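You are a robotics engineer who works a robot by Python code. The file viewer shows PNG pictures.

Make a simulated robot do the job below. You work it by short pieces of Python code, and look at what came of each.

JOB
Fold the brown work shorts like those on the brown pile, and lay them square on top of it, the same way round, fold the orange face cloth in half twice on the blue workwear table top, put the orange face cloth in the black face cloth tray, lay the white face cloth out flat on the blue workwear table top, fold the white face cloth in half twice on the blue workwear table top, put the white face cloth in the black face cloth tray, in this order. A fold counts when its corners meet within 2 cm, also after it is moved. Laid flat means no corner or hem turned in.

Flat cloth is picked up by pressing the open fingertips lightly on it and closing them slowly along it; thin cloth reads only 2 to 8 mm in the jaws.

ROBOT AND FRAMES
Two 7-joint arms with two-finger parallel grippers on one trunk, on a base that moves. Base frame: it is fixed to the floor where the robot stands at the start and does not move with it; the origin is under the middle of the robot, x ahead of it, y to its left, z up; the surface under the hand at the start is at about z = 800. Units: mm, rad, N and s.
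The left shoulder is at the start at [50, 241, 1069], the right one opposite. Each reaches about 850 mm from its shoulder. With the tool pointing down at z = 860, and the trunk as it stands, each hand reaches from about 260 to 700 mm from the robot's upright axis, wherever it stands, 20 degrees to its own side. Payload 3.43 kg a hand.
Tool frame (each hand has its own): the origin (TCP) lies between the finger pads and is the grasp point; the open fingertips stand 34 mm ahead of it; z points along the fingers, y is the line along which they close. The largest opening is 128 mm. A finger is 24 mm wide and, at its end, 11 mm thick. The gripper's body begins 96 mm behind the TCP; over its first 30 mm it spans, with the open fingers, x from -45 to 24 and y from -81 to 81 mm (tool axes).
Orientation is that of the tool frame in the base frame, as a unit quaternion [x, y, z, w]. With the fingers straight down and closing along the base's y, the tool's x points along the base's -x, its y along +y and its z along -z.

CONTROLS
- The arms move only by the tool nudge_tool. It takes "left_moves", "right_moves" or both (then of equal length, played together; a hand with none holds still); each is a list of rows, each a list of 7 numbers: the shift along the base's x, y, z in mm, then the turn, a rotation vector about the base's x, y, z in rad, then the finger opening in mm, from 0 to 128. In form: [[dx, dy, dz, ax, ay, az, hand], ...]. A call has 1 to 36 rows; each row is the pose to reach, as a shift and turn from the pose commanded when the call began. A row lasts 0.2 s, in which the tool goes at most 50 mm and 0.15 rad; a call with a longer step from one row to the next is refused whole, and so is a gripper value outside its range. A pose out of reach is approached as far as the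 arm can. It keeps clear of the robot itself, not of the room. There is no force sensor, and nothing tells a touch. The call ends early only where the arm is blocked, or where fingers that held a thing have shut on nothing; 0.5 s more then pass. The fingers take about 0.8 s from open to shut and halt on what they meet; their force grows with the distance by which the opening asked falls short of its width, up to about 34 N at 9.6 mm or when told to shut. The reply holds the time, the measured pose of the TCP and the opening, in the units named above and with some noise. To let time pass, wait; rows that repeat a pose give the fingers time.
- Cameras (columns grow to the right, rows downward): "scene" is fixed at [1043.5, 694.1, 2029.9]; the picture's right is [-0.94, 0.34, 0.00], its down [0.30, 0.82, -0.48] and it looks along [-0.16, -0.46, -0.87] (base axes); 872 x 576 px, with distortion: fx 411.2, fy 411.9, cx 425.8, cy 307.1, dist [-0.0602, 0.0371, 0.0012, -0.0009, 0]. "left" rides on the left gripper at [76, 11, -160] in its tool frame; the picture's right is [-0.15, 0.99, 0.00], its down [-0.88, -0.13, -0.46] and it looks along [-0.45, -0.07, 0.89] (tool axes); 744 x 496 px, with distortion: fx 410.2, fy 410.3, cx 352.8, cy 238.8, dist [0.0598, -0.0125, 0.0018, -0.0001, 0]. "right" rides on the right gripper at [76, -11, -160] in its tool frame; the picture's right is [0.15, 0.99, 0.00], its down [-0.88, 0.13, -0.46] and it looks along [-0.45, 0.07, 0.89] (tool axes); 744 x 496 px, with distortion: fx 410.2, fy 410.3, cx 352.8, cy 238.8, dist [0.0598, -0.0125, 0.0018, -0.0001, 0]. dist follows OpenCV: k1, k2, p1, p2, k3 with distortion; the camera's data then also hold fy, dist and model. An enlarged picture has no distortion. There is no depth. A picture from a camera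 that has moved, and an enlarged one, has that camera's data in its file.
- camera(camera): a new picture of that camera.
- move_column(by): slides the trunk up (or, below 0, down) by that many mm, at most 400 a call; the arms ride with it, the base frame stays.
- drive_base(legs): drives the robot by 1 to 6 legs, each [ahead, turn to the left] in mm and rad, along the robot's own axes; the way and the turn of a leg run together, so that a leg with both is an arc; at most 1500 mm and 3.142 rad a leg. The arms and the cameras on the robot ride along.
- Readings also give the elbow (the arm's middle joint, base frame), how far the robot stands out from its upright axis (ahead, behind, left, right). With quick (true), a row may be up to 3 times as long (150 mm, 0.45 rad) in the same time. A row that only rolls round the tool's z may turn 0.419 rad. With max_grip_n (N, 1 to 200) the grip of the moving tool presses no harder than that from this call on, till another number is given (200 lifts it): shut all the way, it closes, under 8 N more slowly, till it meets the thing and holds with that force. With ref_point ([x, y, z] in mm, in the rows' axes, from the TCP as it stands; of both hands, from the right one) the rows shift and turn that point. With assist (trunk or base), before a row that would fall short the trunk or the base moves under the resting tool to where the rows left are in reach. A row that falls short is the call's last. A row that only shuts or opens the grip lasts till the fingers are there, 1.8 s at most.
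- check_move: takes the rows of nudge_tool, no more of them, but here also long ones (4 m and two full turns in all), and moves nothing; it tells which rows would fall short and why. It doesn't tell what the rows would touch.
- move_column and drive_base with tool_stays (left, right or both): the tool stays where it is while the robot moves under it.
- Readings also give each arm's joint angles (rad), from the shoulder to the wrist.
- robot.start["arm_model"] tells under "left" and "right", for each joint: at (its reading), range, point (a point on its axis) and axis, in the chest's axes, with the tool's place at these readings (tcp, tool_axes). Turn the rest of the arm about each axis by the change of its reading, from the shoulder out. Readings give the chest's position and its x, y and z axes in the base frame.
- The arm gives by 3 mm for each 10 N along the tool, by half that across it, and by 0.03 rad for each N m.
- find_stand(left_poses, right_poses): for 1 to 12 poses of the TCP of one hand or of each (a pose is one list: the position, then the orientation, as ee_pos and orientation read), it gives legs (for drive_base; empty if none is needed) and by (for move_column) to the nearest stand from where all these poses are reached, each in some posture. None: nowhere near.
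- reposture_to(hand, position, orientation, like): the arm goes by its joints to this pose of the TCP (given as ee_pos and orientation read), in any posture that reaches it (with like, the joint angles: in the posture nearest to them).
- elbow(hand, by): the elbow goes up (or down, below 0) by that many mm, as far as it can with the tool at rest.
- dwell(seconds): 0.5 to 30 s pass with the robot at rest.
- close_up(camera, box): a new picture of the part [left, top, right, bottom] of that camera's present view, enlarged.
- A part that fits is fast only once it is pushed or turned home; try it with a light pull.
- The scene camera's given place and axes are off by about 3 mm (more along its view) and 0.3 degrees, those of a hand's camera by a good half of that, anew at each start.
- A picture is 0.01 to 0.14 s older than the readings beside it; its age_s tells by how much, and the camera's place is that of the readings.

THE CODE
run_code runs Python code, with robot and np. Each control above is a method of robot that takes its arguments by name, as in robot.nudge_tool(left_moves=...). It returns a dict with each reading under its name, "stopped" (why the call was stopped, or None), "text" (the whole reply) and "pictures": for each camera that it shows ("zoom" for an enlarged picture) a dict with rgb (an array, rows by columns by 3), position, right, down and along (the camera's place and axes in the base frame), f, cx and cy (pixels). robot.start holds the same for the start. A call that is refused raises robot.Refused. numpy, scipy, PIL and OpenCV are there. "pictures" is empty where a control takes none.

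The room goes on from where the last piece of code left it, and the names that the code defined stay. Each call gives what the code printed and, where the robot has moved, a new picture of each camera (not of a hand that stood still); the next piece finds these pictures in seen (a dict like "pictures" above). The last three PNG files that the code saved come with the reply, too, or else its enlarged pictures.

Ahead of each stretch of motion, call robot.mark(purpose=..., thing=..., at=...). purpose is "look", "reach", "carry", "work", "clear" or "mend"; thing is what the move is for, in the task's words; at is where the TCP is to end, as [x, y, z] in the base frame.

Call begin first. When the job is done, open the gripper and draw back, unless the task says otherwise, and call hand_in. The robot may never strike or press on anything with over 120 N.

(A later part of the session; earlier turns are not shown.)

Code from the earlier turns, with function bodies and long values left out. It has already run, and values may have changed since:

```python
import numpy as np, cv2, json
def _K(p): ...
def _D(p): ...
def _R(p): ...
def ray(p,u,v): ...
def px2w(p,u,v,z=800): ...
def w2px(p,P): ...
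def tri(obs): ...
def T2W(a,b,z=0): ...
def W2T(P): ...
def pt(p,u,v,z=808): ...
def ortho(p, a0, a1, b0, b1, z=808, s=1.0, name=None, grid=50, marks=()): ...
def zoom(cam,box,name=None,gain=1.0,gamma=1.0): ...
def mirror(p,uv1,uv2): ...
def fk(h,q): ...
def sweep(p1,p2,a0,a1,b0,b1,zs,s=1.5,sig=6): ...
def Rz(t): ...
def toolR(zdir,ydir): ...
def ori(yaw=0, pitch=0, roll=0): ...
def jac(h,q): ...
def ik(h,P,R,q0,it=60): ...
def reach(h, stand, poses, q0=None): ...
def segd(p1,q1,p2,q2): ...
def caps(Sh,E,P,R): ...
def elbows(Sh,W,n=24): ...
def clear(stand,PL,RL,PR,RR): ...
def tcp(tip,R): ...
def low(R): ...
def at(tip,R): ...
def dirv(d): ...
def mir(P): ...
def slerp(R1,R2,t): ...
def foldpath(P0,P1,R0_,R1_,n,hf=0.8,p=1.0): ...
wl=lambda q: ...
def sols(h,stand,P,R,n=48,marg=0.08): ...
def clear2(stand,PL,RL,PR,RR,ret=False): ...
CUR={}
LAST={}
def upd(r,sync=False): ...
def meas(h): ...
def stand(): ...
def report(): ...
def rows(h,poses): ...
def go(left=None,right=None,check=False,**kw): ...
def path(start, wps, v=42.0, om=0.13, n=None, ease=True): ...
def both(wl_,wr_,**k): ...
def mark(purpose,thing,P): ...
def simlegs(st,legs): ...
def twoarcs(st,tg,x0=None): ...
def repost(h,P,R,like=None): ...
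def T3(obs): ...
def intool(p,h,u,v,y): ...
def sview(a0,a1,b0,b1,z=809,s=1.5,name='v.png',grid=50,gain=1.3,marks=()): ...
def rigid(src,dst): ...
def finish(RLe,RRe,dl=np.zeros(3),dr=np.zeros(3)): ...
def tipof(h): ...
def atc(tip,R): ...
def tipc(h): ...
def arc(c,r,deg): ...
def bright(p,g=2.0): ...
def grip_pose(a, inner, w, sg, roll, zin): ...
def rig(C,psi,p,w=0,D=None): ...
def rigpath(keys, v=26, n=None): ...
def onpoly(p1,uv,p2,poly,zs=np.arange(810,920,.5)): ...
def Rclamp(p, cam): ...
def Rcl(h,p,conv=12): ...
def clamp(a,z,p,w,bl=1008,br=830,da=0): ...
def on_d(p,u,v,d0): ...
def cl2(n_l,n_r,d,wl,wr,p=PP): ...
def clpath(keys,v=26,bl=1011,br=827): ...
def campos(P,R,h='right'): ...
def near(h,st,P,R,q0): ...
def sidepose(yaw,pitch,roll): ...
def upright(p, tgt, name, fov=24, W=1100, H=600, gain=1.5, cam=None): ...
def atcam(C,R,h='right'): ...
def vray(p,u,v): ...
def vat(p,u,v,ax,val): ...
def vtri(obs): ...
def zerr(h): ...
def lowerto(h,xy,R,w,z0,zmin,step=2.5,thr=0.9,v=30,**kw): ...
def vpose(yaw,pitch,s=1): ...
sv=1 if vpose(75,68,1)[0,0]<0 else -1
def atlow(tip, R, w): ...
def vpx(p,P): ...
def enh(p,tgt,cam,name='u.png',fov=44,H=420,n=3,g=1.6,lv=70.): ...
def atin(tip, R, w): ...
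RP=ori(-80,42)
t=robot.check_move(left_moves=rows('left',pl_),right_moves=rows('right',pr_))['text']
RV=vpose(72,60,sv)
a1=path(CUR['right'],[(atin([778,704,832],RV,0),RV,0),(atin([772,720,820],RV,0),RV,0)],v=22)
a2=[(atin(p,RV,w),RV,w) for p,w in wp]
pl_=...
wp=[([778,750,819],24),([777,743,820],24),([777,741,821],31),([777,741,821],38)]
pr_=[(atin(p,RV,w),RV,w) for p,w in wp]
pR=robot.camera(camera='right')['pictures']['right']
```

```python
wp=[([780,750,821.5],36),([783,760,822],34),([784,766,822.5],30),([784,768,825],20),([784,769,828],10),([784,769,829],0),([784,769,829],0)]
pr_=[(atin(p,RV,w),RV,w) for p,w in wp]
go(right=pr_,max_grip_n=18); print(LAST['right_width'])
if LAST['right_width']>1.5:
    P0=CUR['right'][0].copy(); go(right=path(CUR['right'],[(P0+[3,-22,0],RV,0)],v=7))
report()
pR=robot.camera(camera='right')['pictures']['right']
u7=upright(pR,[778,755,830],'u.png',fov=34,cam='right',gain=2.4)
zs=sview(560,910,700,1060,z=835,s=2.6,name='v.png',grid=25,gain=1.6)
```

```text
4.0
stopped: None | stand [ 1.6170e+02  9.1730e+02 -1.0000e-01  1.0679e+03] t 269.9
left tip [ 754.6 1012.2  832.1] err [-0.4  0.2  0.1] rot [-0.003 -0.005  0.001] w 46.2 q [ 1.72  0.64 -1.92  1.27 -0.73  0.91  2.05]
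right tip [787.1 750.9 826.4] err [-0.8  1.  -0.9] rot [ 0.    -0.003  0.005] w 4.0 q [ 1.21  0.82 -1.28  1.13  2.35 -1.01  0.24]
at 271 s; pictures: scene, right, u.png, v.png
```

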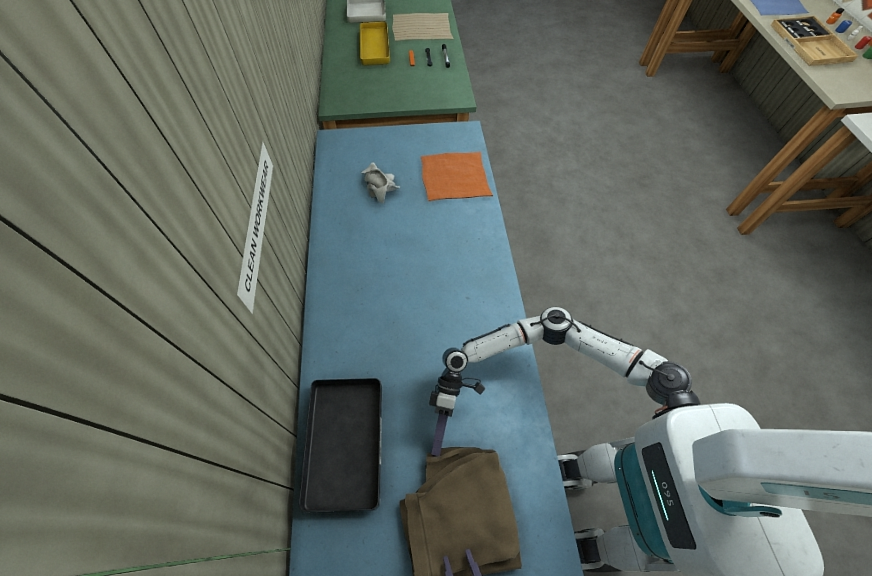

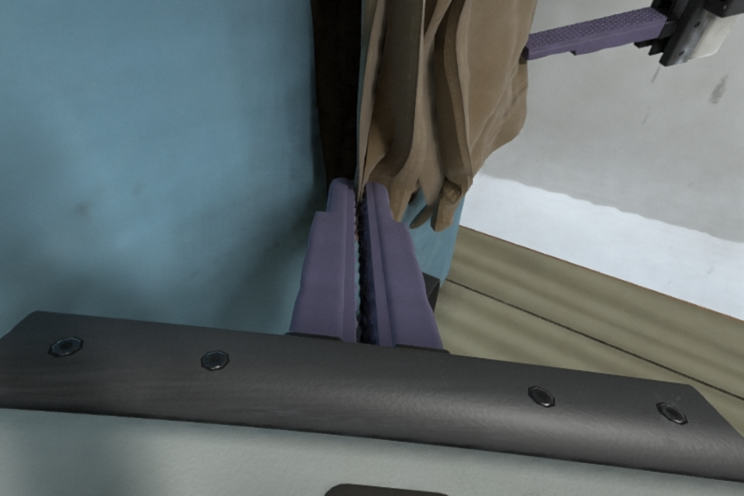

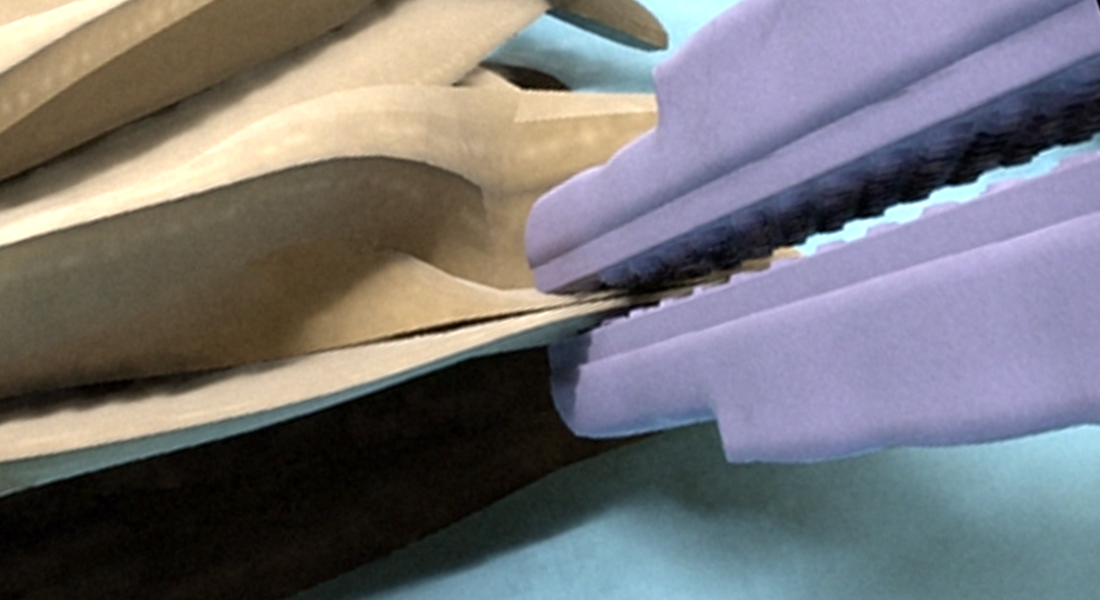

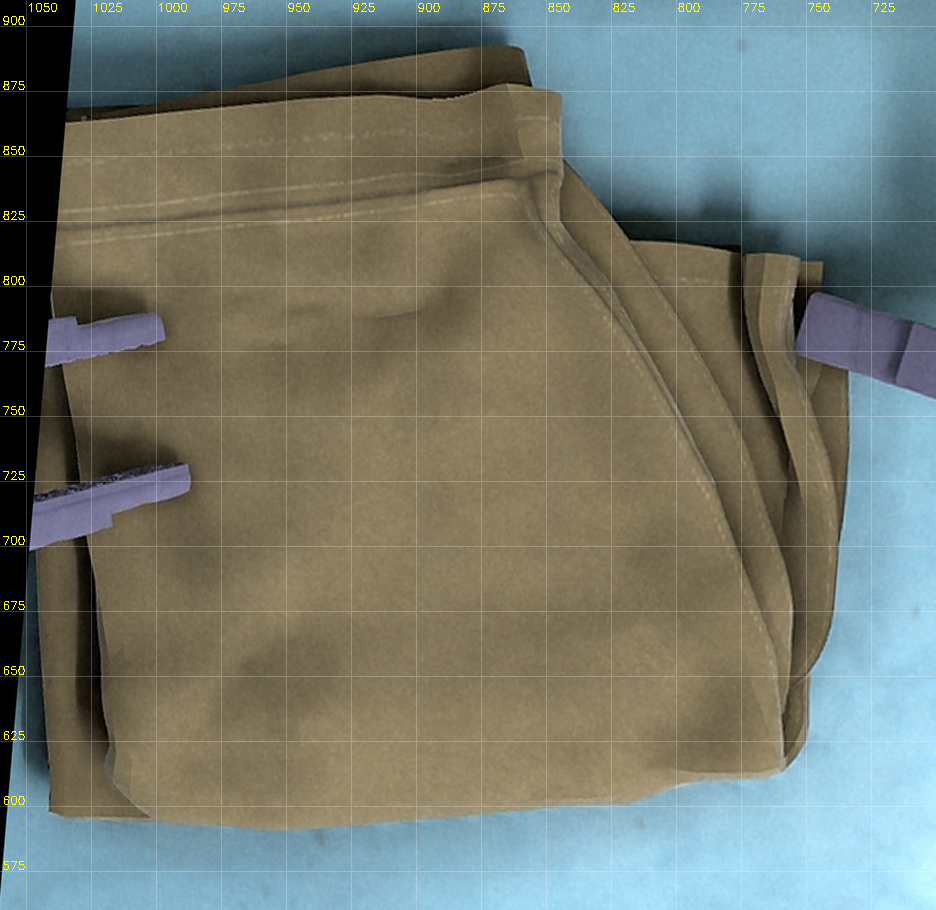

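```python
PR4=CUR['right'][0].copy(); PL4=CUR['left'][0].copy()
pr_=[(PR4+[-2,3,1],RV,0),(PR4+[-4,6,2],RV,0),(PR4+[-4,6,2],RV,14),(PR4+[-6,-4,2],RV,14),(PR4+[-10,-20,3],RV,14)]
R6=ori(74,68)@Rz(np.radians(sv*38))
pr_+=path(pr_[-1],[(atc([795,688,854],R6),R6,14)],v=22)
pl_=[(PL4,RP,46)]*4+path((PL4,RP,46),[(PL4+[0,0,25],RP,46),(PL4+[20,25,60],RP,46)],n=len(pr_)-4)
mark('clear','brown work shorts',pr_[-1][0]); go(left=pl_,right=pr_); report()
zs=sview(560,910,700,1060,z=835,s=2.6,name='v.png',grid=25,gain=1.6)
pR=robot.camera(camera='right')['pictures']['right']
u9=upright(pR,[770,750,832],'u.png',fov=40,W=1300,H=520,cam='right',gain=2.4)
```

```text
stopped: None | stand [ 1.6170e+02  9.1730e+02 -1.0000e-01  1.0684e+03] t 274.8
left tip [ 774.8 1037.2  892. ] err [-0.2  0.2  0. ] rot [-0.     0.006  0.   ] w 46.2 q [ 1.79  0.62 -1.87  1.12 -0.69  1.1   2.03]
right tip [786.8 686.5 844.2] err [-0.1 -0.1 -1. ] rot [0.    0.001 0.001] w 14.1 q [ 1.13  0.77 -1.03  0.83  2.38 -1.31 -0.86]
at 275 s; pictures: scene, right, left, v.png, u.png
```

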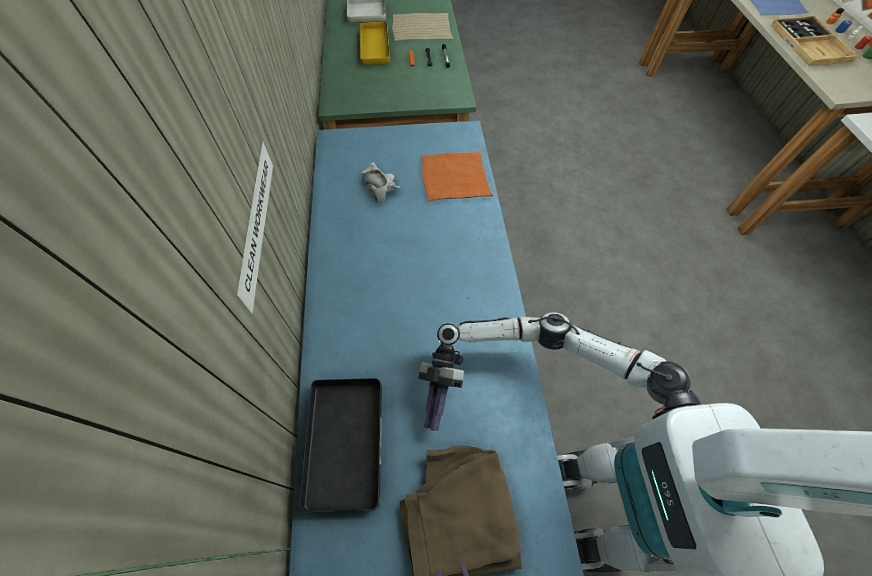

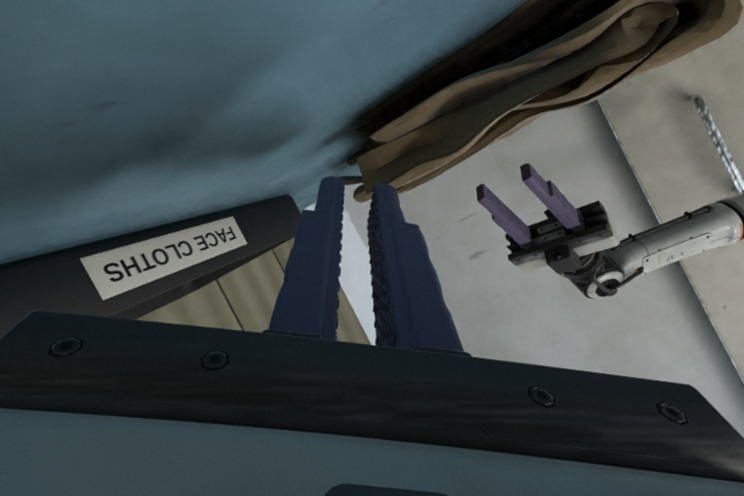

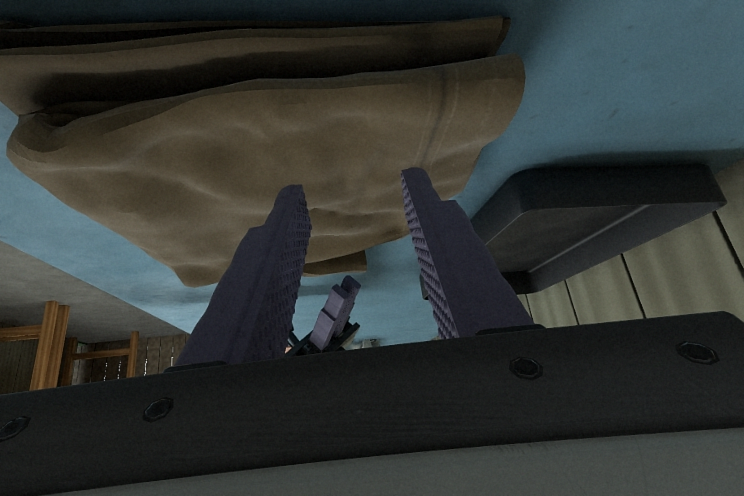

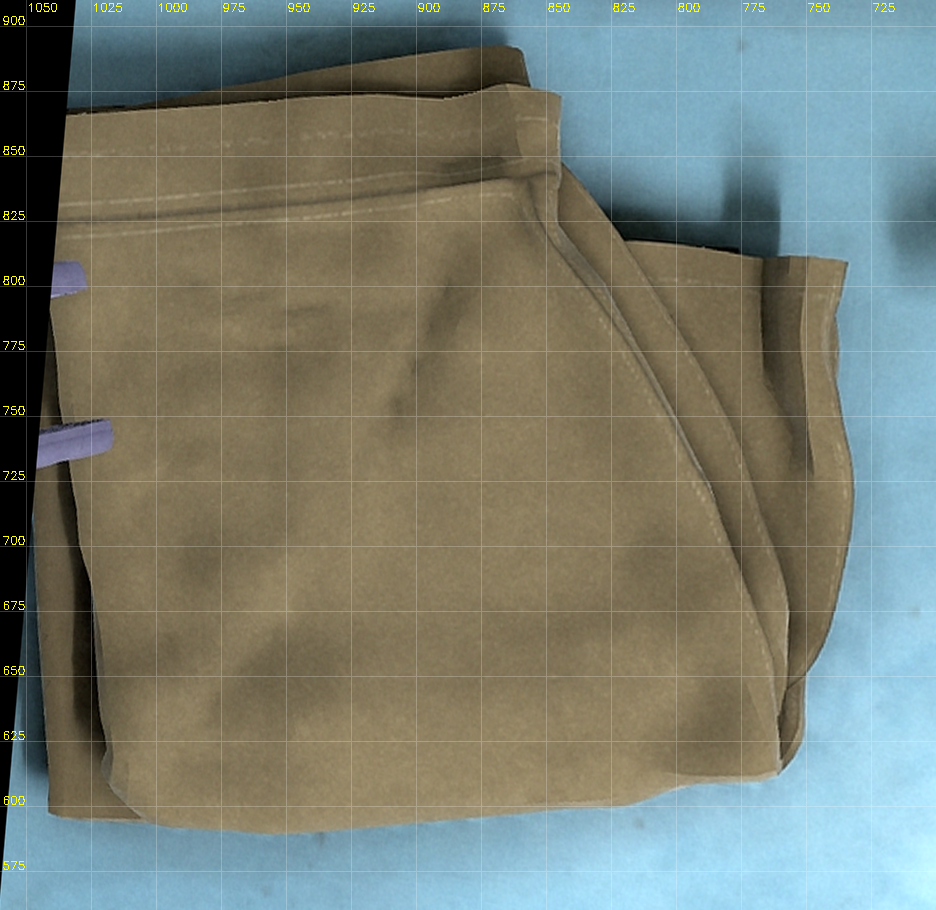

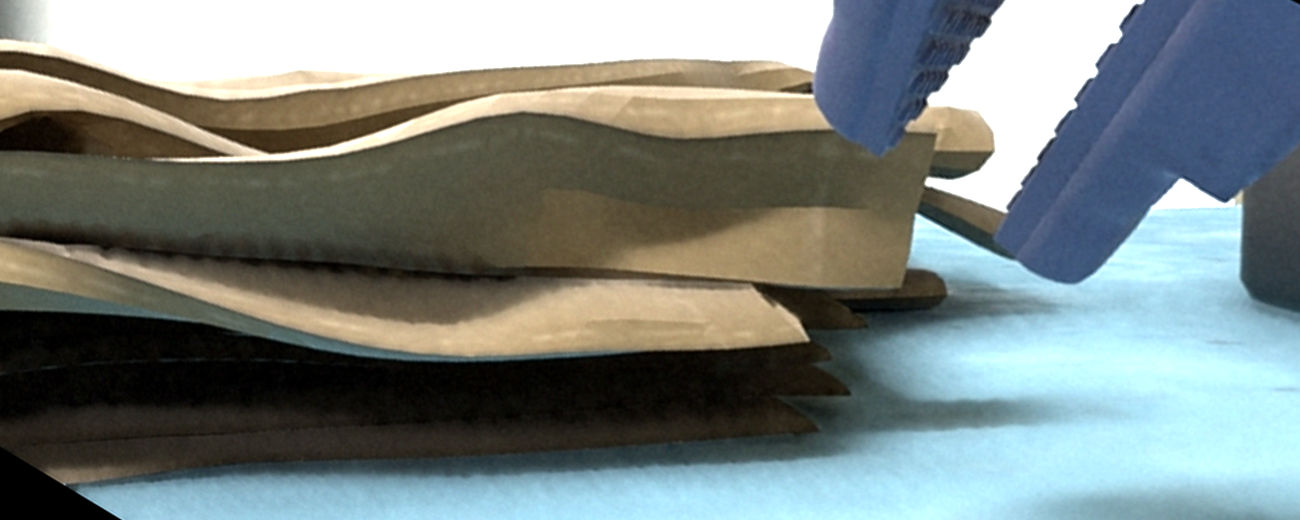

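```python
print('upper',[vat(u9,936,133,1,b) for b in (734,738,742)])
print('bottom',[vat(u9,808,343,1,b) for b in (734,738,742,746,750)], 'hem',vat(u9,752,284,2,826))
print('seam up',[vat(u9,u,v,1,b) for u,v,b in ((250,158,737),(520,113,741),(690,138,741),(820,130,740))])
print('seam bot',[vat(u9,u,v,1,b) for u,v,b in ((200,318,741),(450,358,739),(650,350,740))])
print('pile',vat(u9,868,327,1,780),vat(u9,832,358,1,772),vat(u9,850,394,1,770),vat(u9,819,432,1,757),'pile waist',vat(u9,946,295,1,858))
print('waist',vat(u9,993,150,1,848),vat(u9,960,176,1,850),vat(u9,970,110,1,860),'inner',vat(u9,1010,250,1,860))
```

```text
upper [array([807.3, 734. , 850.7]), array([809.1, 738. , 850.5]), array([811. , 742. , 850.2])]
bottom [array([788.5, 734. , 821.6]), array([790. , 738. , 820.9]), array([791.5, 742. , 820.1]), array([793. , 746. , 819.4]), array([794.5, 750. , 818.7])] hem [790.2 763.5 826. ]
seam up [array([713.1, 737. , 848.6]), array([749.2, 741. , 853.8]), array([773.3, 741. , 850.1]), array([792.2, 740. , 851. ])]
seam bot [array([706.3, 741. , 827.4]), array([738.9, 739. , 820.9]), array([767.3, 740. , 820.6])]
pile [816.4 780.  815.6] [806.9 772.  812.1] [809.3 770.  806.3] [799.1 757.  803.4] pile waist [866.8 858.  808.5]
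waist [872.3 848.  840.7] [865.7 850.  835.2] [872.5 860.  848.7] inner [882.9 860.  817.7]
at 275 s; pictures: none, as the robot has not moved
```

```python
RB=ori(8,4)
Rm=slerp(CUR['right'][1],RB,.6)
a1=path(CUR['right'],[(at([700,690,872],Rm),Rm,0),(at([636,728,846],RB),RB,0),(at([636,738,835],RB),RB,0)],v=34)
a2=path(a1[-1],[(at([633,765,835],RB),RB,0)],v=7)
print(len(a1),len(a2)); t=robot.check_move(right_moves=rows('right',a1+a2))['text']; print(t)
if 'every row' in t:
    mark('mend','brown work shorts',a2[-1][0]); go(right=a1+a2); report()
    zs=sview(560,910,700,1060,z=835,s=2.6,name='v.png',grid=25,gain=1.6)
```

```text
12 5
every row is in reach
stopped: None | stand [ 1.6170e+02  9.1730e+02 -1.0000e-01  1.0669e+03] t 279.3
left tip [ 774.8 1037.3  892.1] err [-0.2  0.3  0.1] rot [-0.     0.004  0.002] w 46.2 q [ 1.79  0.62 -1.87  1.12 -0.69  1.1   2.03]
right tip [632.3 764.4 835.1] err [-0.7 -0.6  0.1] rot [ 0.001 -0.004  0.006] w 0.0 q [ 1.63  0.65 -1.53  1.74  1.57 -1.59  0.95]
at 279 s; pictures: scene, right, v.png
```

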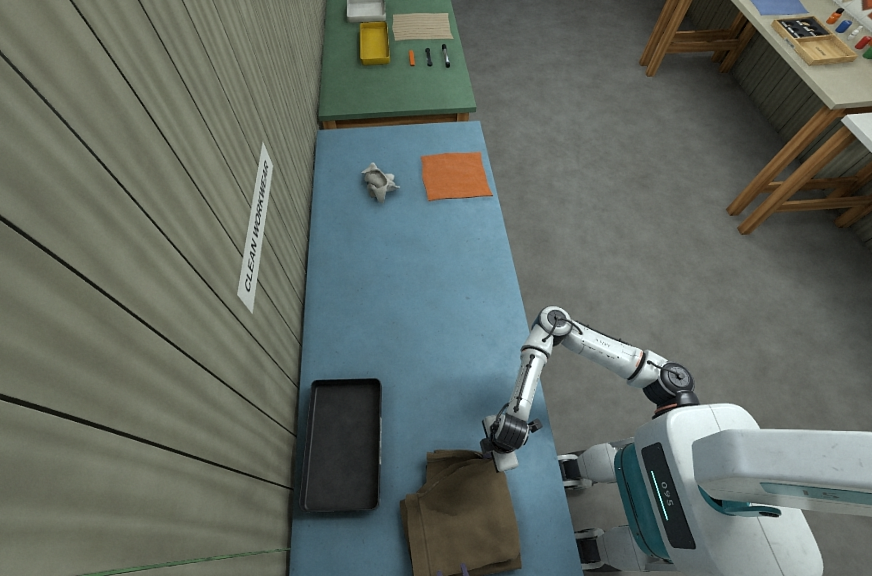

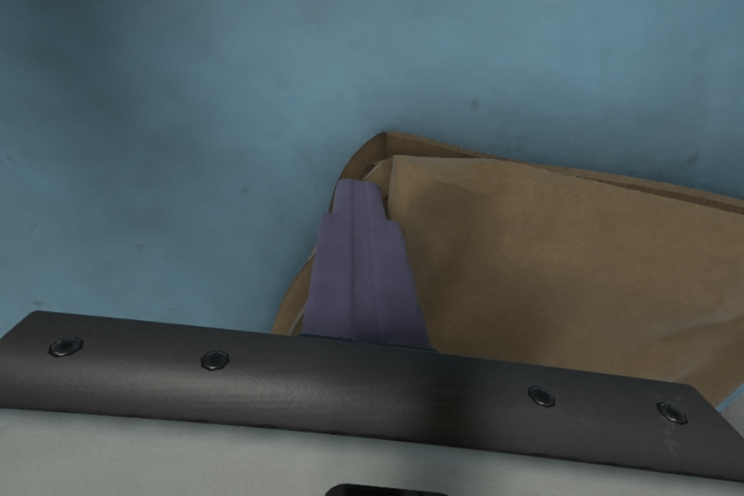

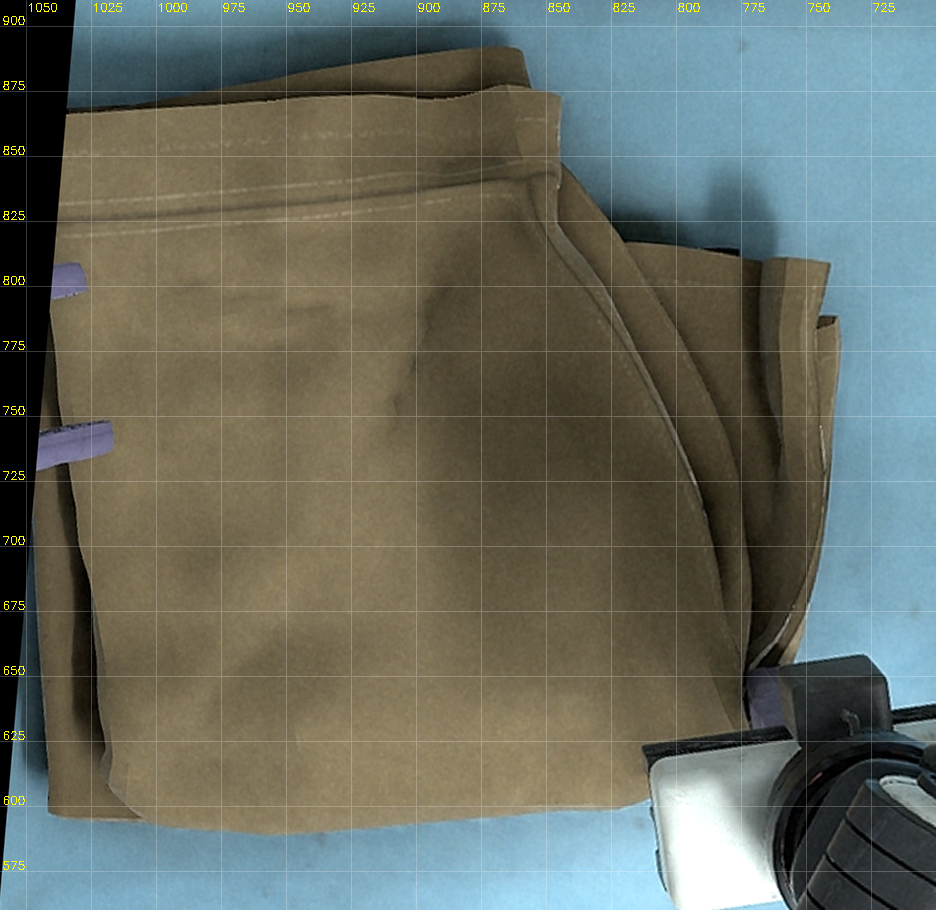

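```python
RC=ori(4,8)
pr_=path(CUR['right'],[(at([636,738,837],RB),RB,0),(at([660,715,885],RB),RB,10)],v=20)
Rm=slerp(CUR['left'][1],RC,.6)
pl_=path(CUR['left'],[(at([715,1022,895],Rm),Rm,42),(at([676,1016,872],RC),RC,42)],v=30)
n=max(len(pl_),len(pr_)); print(len(pl_),len(pr_))
t=robot.check_move(left_moves=rows('left',pl_))['text']; print(t)
if 'every row' in t:
    mark('mend','brown work shorts',pl_[-1][0]); go(left=pl_,right=pr_); report()
    pL=robot.camera(camera='left')['pictures']['left']
    ortho(pL,560,760,940,1080,z=845,s=4,name='v1.png',grid=25)
    uH=upright(pL,[640,1020,840],'u.png',fov=36,cam='left',gain=2.0)
    zs=sview(560,910,700,1060,z=835,s=2.2,name='v.png',grid=25,gain=1.6)
```

```text
14 5
left hand would fall short: row 8, 9, 10, 11, 12, 13, 14 (row 8: joint 3, 7 at its end (1 is at the shoulder); short by 7.0 mm and 0.105 rad; another posture of the arm reaches the last pose; with assist the robot looks for a place from which the rows are in reach)
at 279 s; pictures: scene
```

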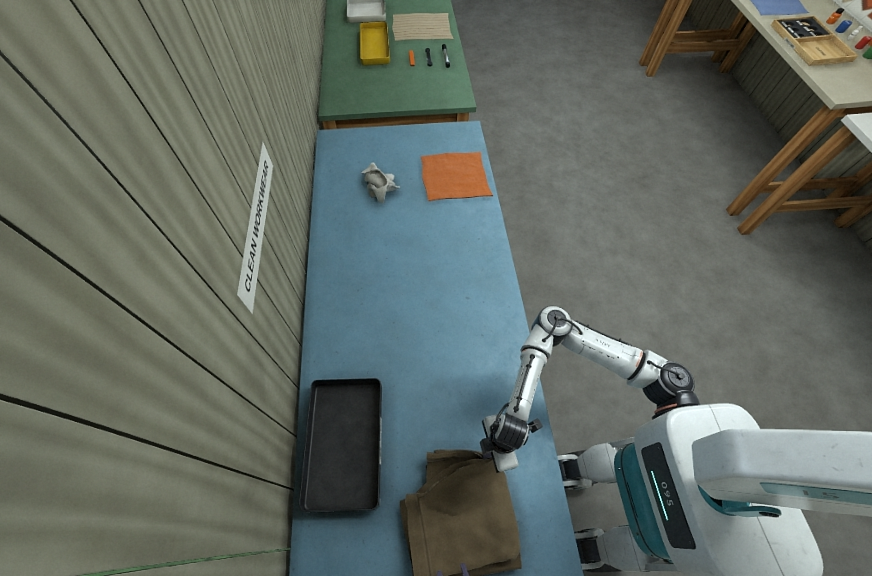

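```python
RC=ori(184,-8)
Rm=slerp(CUR['left'][1],RC,.6)
pl_=path(CUR['left'],[(at([715,1022,895],Rm),Rm,42),(at([676,1016,872],RC),RC,42)],v=30)
t=robot.check_move(left_moves=rows('left',pl_))['text']; print(len(pl_),t)
if 'every row' in t:
    mark('mend','brown work shorts',pl_[-1][0]); go(left=pl_,right=pr_); report()
    pL=robot.camera(camera='left')['pictures']['left']
    ortho(pL,560,760,940,1080,z=845,s=4,name='v1.png',grid=25)
    zs=sview(560,910,700,1060,z=835,s=2.2,name='v.png',grid=25,gain=1.6)
```

```text
17 every row is in reach
stopped: None | stand [ 1.6170e+02  9.1730e+02 -1.0000e-01  1.0681e+03] t 283.2
left tip [ 676.2 1015.9  871.8] err [ 0.2 -0.1 -0.2] rot [ 0.002 -0.003 -0.001] w 43.0 q [ 2.02  0.38 -1.98  1.53 -1.26  1.31  1.12]
right tip [659.5 714.8 884.9] err [-0.5 -0.2 -0.1] rot [-0.001 -0.003  0.002] w 9.9 q [ 1.71  0.7  -1.5   1.61  1.64 -1.68  0.77]
at 283 s; pictures: scene, right, left, v1.png, v.png
```

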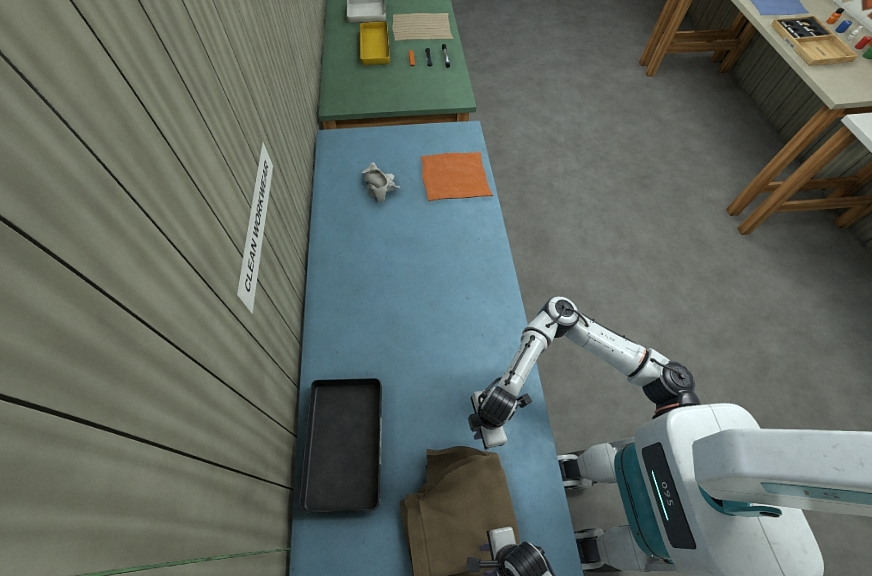

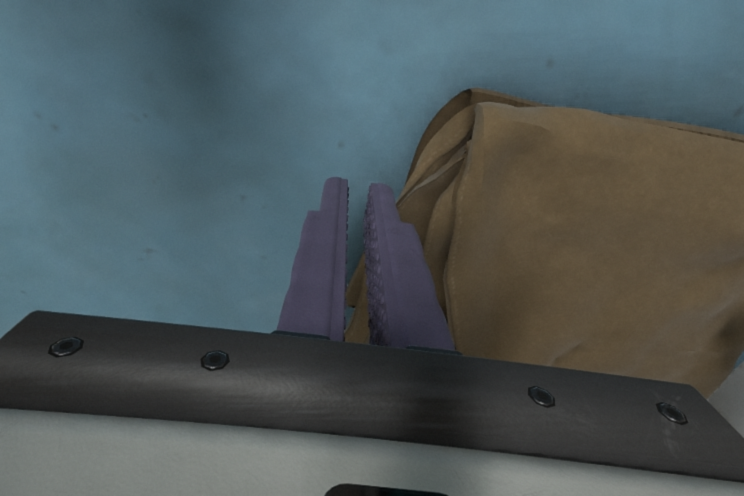

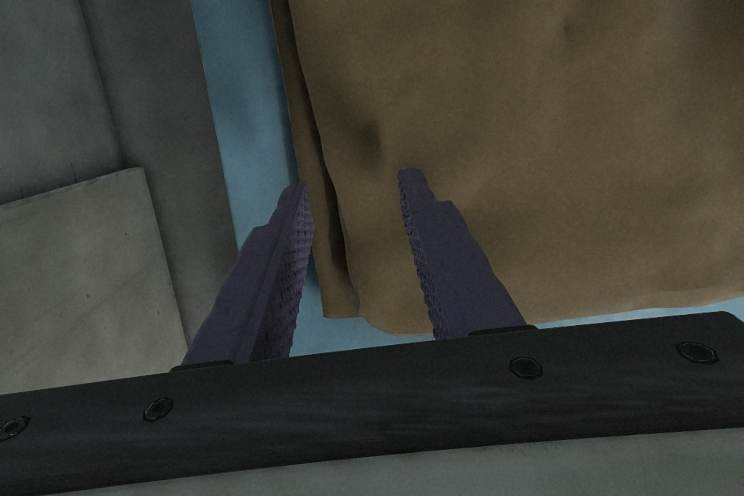

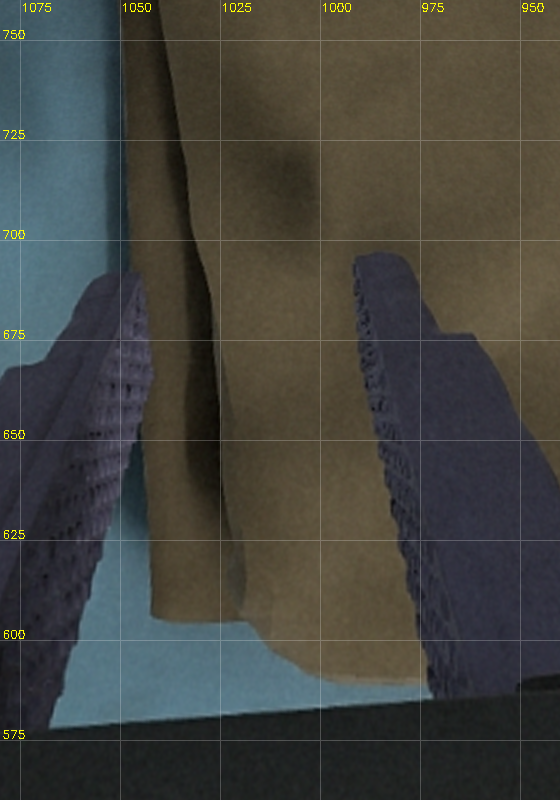

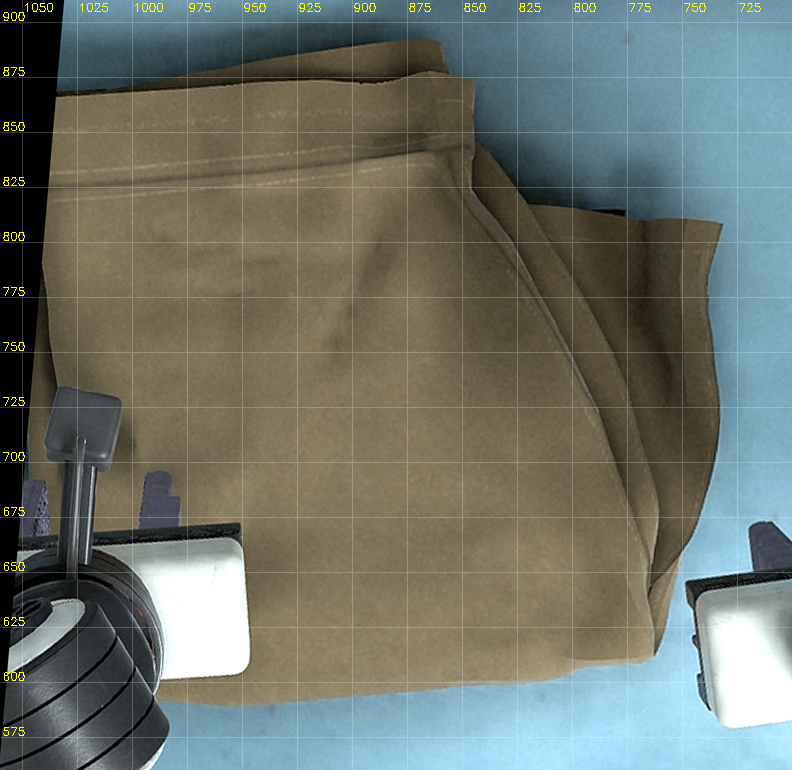

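```python
def inner(a,b,z,w,R,s=1): # pose from the inner face of the finger on the -b side (s=1) or +b side (s=-1)
    y=R[:,1]*np.sign(R[1,1]); return (at([a,b,z],R)+s*y*w/2,R,w)
pl_=path(CUR['left'],[inner(664,992,850,44,RC),inner(662,992,835,44,RC)],v=16)
mark('mend','brown work shorts',pl_[-1][0]); go(left=pl_); print(zerr('left'))
seq=[inner(662,992,835,w,RC) for w in (36,28,20,12)]+[(inner(662,992,835,7,RC)[0],RC,0)]*2
go(left=seq,max_grip_n=18); report()
pL=robot.camera(camera='left')['pictures']['left']
zoom('left',[230,80,500,260],'zl.png',gain=1.8)
```

```text
0.06080845126575696
stopped: None | stand [ 1.6170e+02  9.1730e+02 -1.0000e-01  1.0681e+03] t 285.8
left tip [661.7 995.5 835.3] err [-0.1  0.   0.3] rot [ 0.004 -0.001 -0.001] w 9.4 q [ 1.97  0.34 -2.    1.58 -1.32  1.25  1.22]
right tip [659.5 714.8 884.9] err [-0.5 -0.2 -0.1] rot [-0.001 -0.003  0.002] w 9.9 q [ 1.71  0.7  -1.5   1.61  1.64 -1.68  0.77]
at 286 s; pictures: scene, left, zl.png
```

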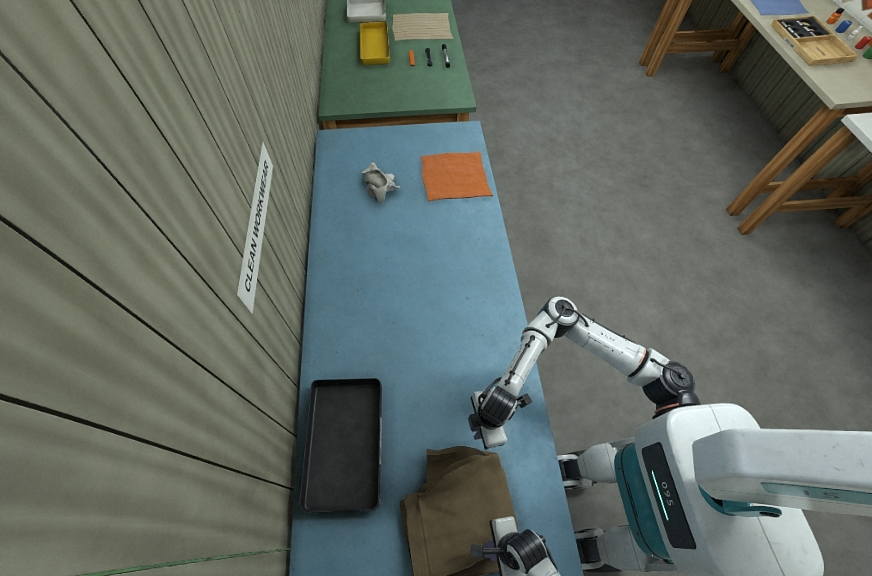

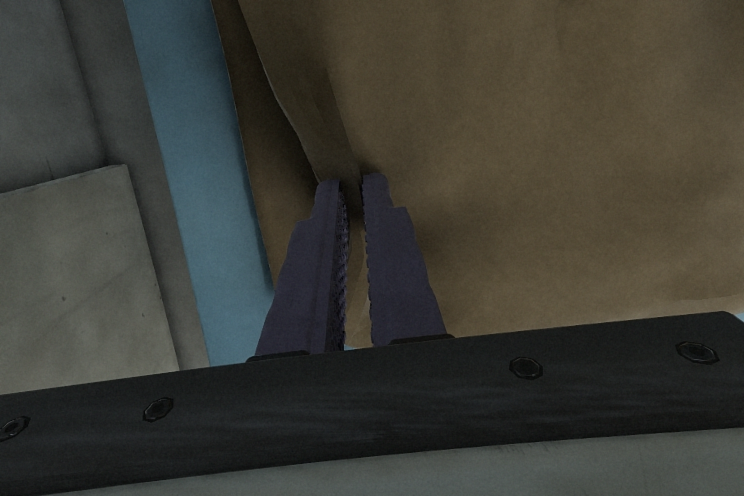

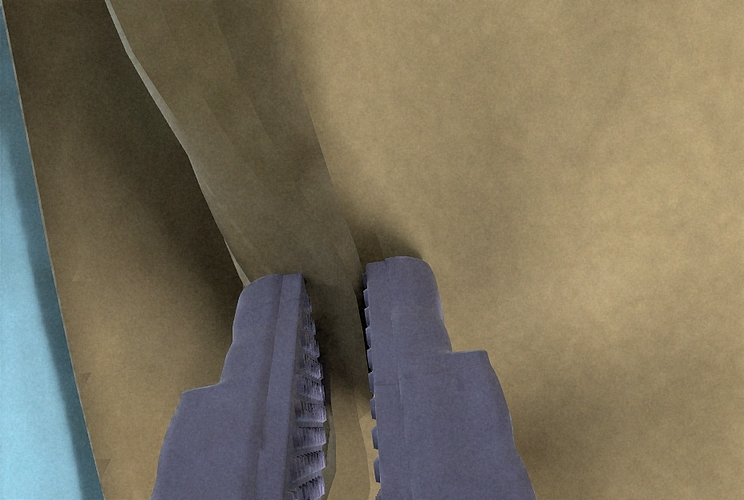

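```python
P0=CUR['left'][0].copy()
go(left=path(CUR['left'],[(P0+[-1,4,7],RC,0),(P0+[-6,21,7],RC,0)],v=6)); report()
zs=sview(560,910,700,1060,z=835,s=2.6,name='v.png',grid=25,gain=1.6)
```

```text
stopped: None | stand [ 1.6170e+02  9.1730e+02 -1.0000e-01  1.0681e+03] t 287.5
left tip [ 655.8 1016.2  842.3] err [ 0.1 -0.3  0.3] rot [ 0.002 -0.003 -0.001] w 4.4 q [ 2.    0.41 -2.    1.64 -1.33  1.26  1.2 ]
right tip [659.6 714.6 884.8] err [-0.4 -0.4 -0.2] rot [ 0.001 -0.002  0.002] w 9.9 q [ 1.71  0.7  -1.5   1.61  1.64 -1.68  0.77]
at 288 s; pictures: scene, left, v.png
```

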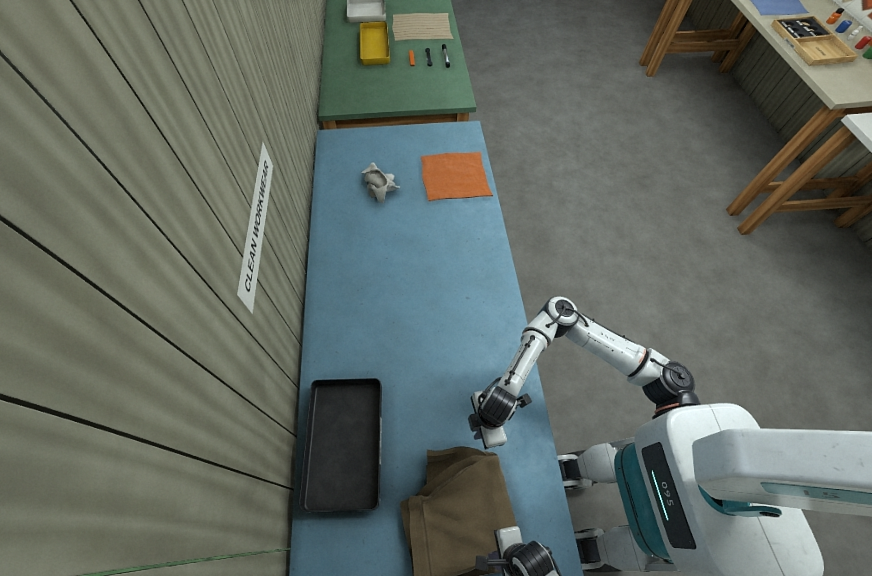

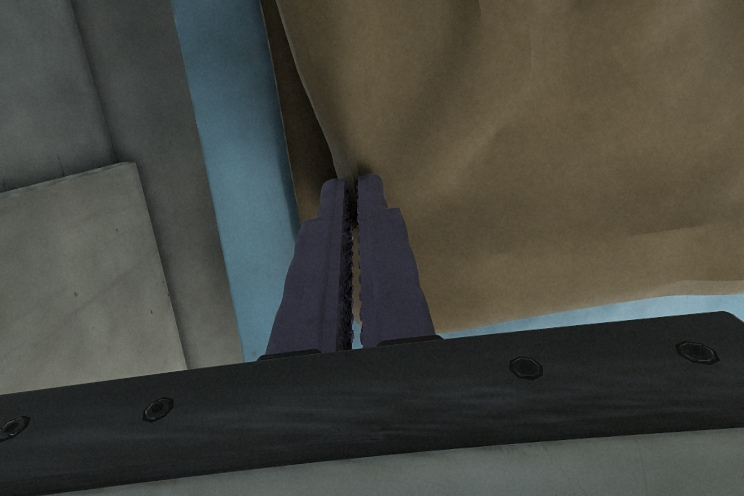

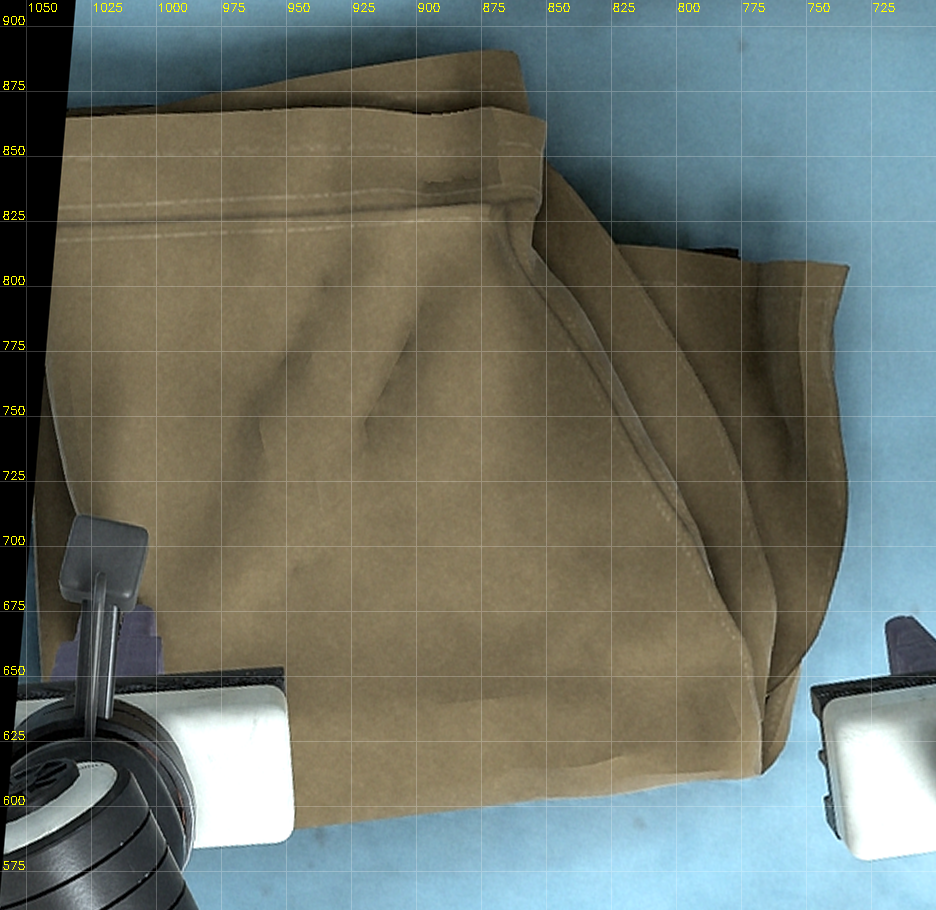

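```python
P0=CUR['left'][0].copy()
go(left=path(CUR['left'],[(P0+[-2,15,1],RC,0)],v=5)); report()
zs=sview(560,910,700,1060,z=835,s=2.6,name='v.png',grid=25,gain=1.6)
```

```text
stopped: None | stand [ 1.6170e+02  9.1730e+02 -1.0000e-01  1.0681e+03] t 288.7
left tip [ 654.4 1031.1  842.9] err [ 0.7 -0.4 -0.1] rot [ 0.    -0.003 -0.003] w 4.4 q [ 2.    0.45 -2.01  1.67 -1.33  1.26  1.19]
right tip [659.6 714.7 884.8] err [-0.4 -0.3 -0.2] rot [ 0.001 -0.002  0.002] w 9.9 q [ 1.71  0.7  -1.5   1.61  1.64 -1.68  0.77]
at 289 s; pictures: scene, left, v.png
```

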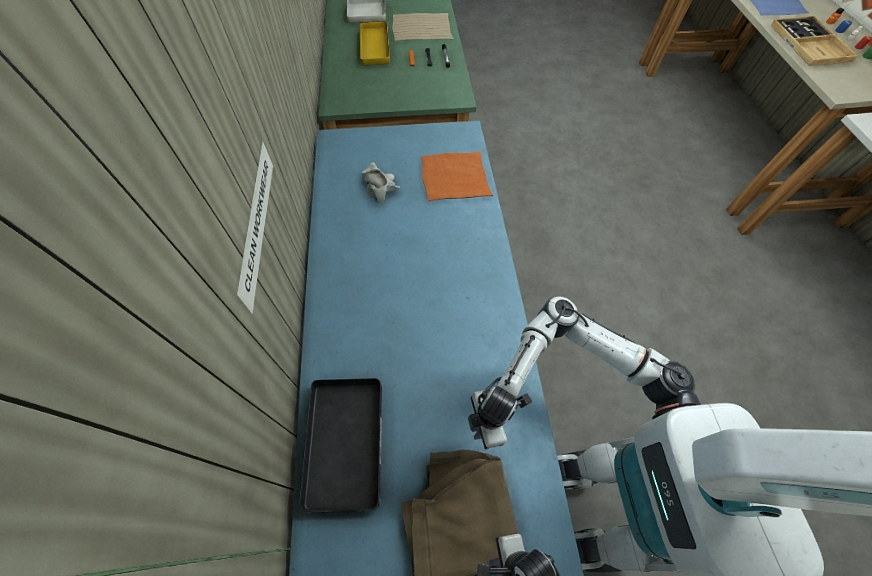

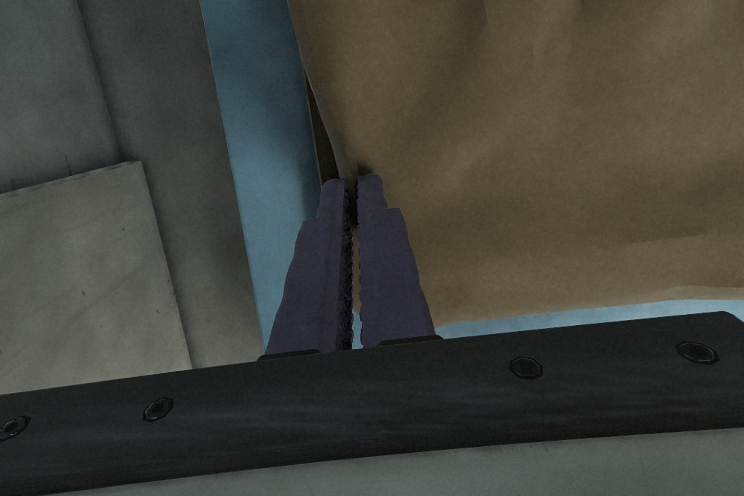

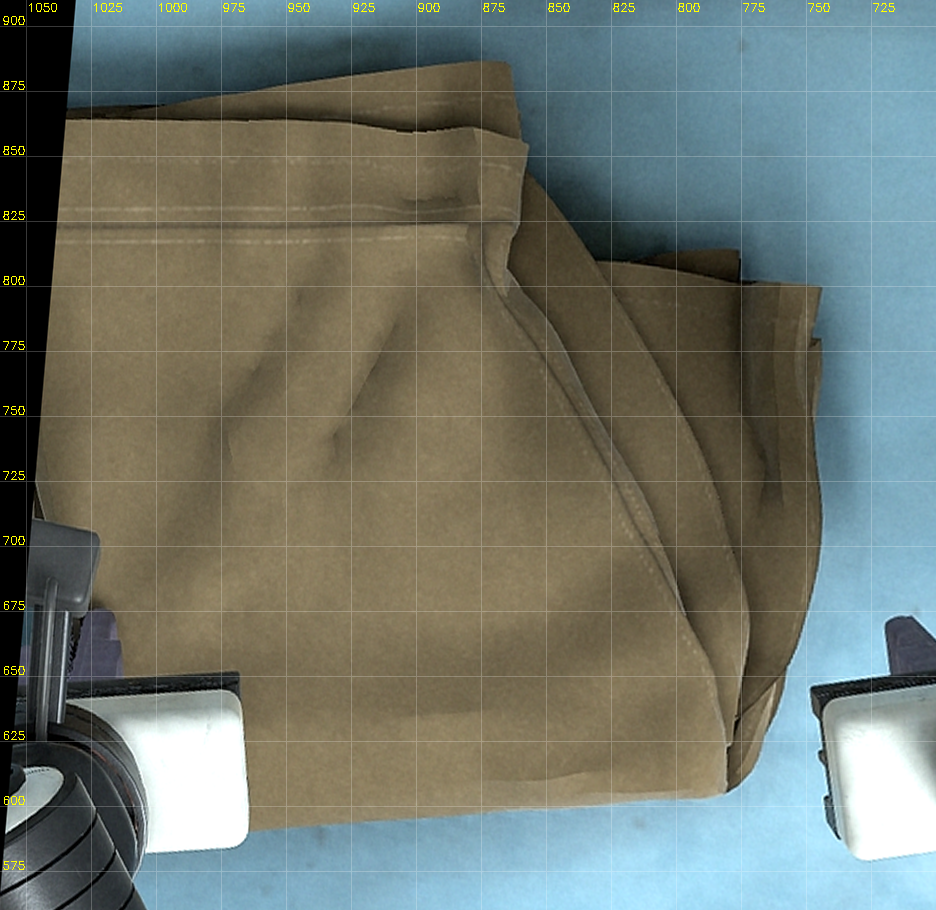

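```python
P0=CUR['left'][0].copy(); y=RC[:,1]*np.sign(RC[1,1])
rel=[(P0+[0,0,-3],RC,0),(P0+y*5+[0,0,-3],RC,14),(P0+y*13+[0,0,-2],RC,30),(P0+y*20+[0,0,2],RC,44),(P0+y*21+[0,0,18],RC,44),(P0+y*18+[4,0,40],RC,40)]
RW=ori(150,-33)
pl_=path(rel[-1],[(at([770,950,895],slerp(RC,RW,.7)),slerp(RC,RW,.7),26),(at([826,908,868],RW),RW,20)],v=36)
t=robot.check_move(left_moves=rows('left',rel+pl_))['text']; print(len(rel+pl_),t)
if 'every row' in t:
    mark('mend','brown work shorts',pl_[-1][0]); go(left=rel+pl_); report()
    pL=robot.camera(camera='left')['pictures']['left']
    ortho(pL,740,920,800,1000,z=846,s=4.5,name='v1.png',grid=25)
    zs=sview(560,910,700,1060,z=835,s=2.2,name='v.png',grid=25,gain=1.6)
```

```text
13 every row is in reach
stopped: None | stand [ 1.6170e+02  9.1730e+02 -1.0000e-01  1.0685e+03] t 292.1
left tip [825.9 907.5 868.2] err [-0.1 -0.5  0.2] rot [ 0.     0.001 -0.002] w 21.8 q [ 1.81  0.2  -1.88  1.17 -1.52  0.91  0.5 ]
right tip [659.5 714.8 884.9] err [-0.5 -0.2 -0.1] rot [-0.001 -0.003  0.002] w 9.9 q [ 1.71  0.7  -1.5   1.61  1.64 -1.68  0.77]
at 292 s; pictures: scene, left, v1.png, v.png
```

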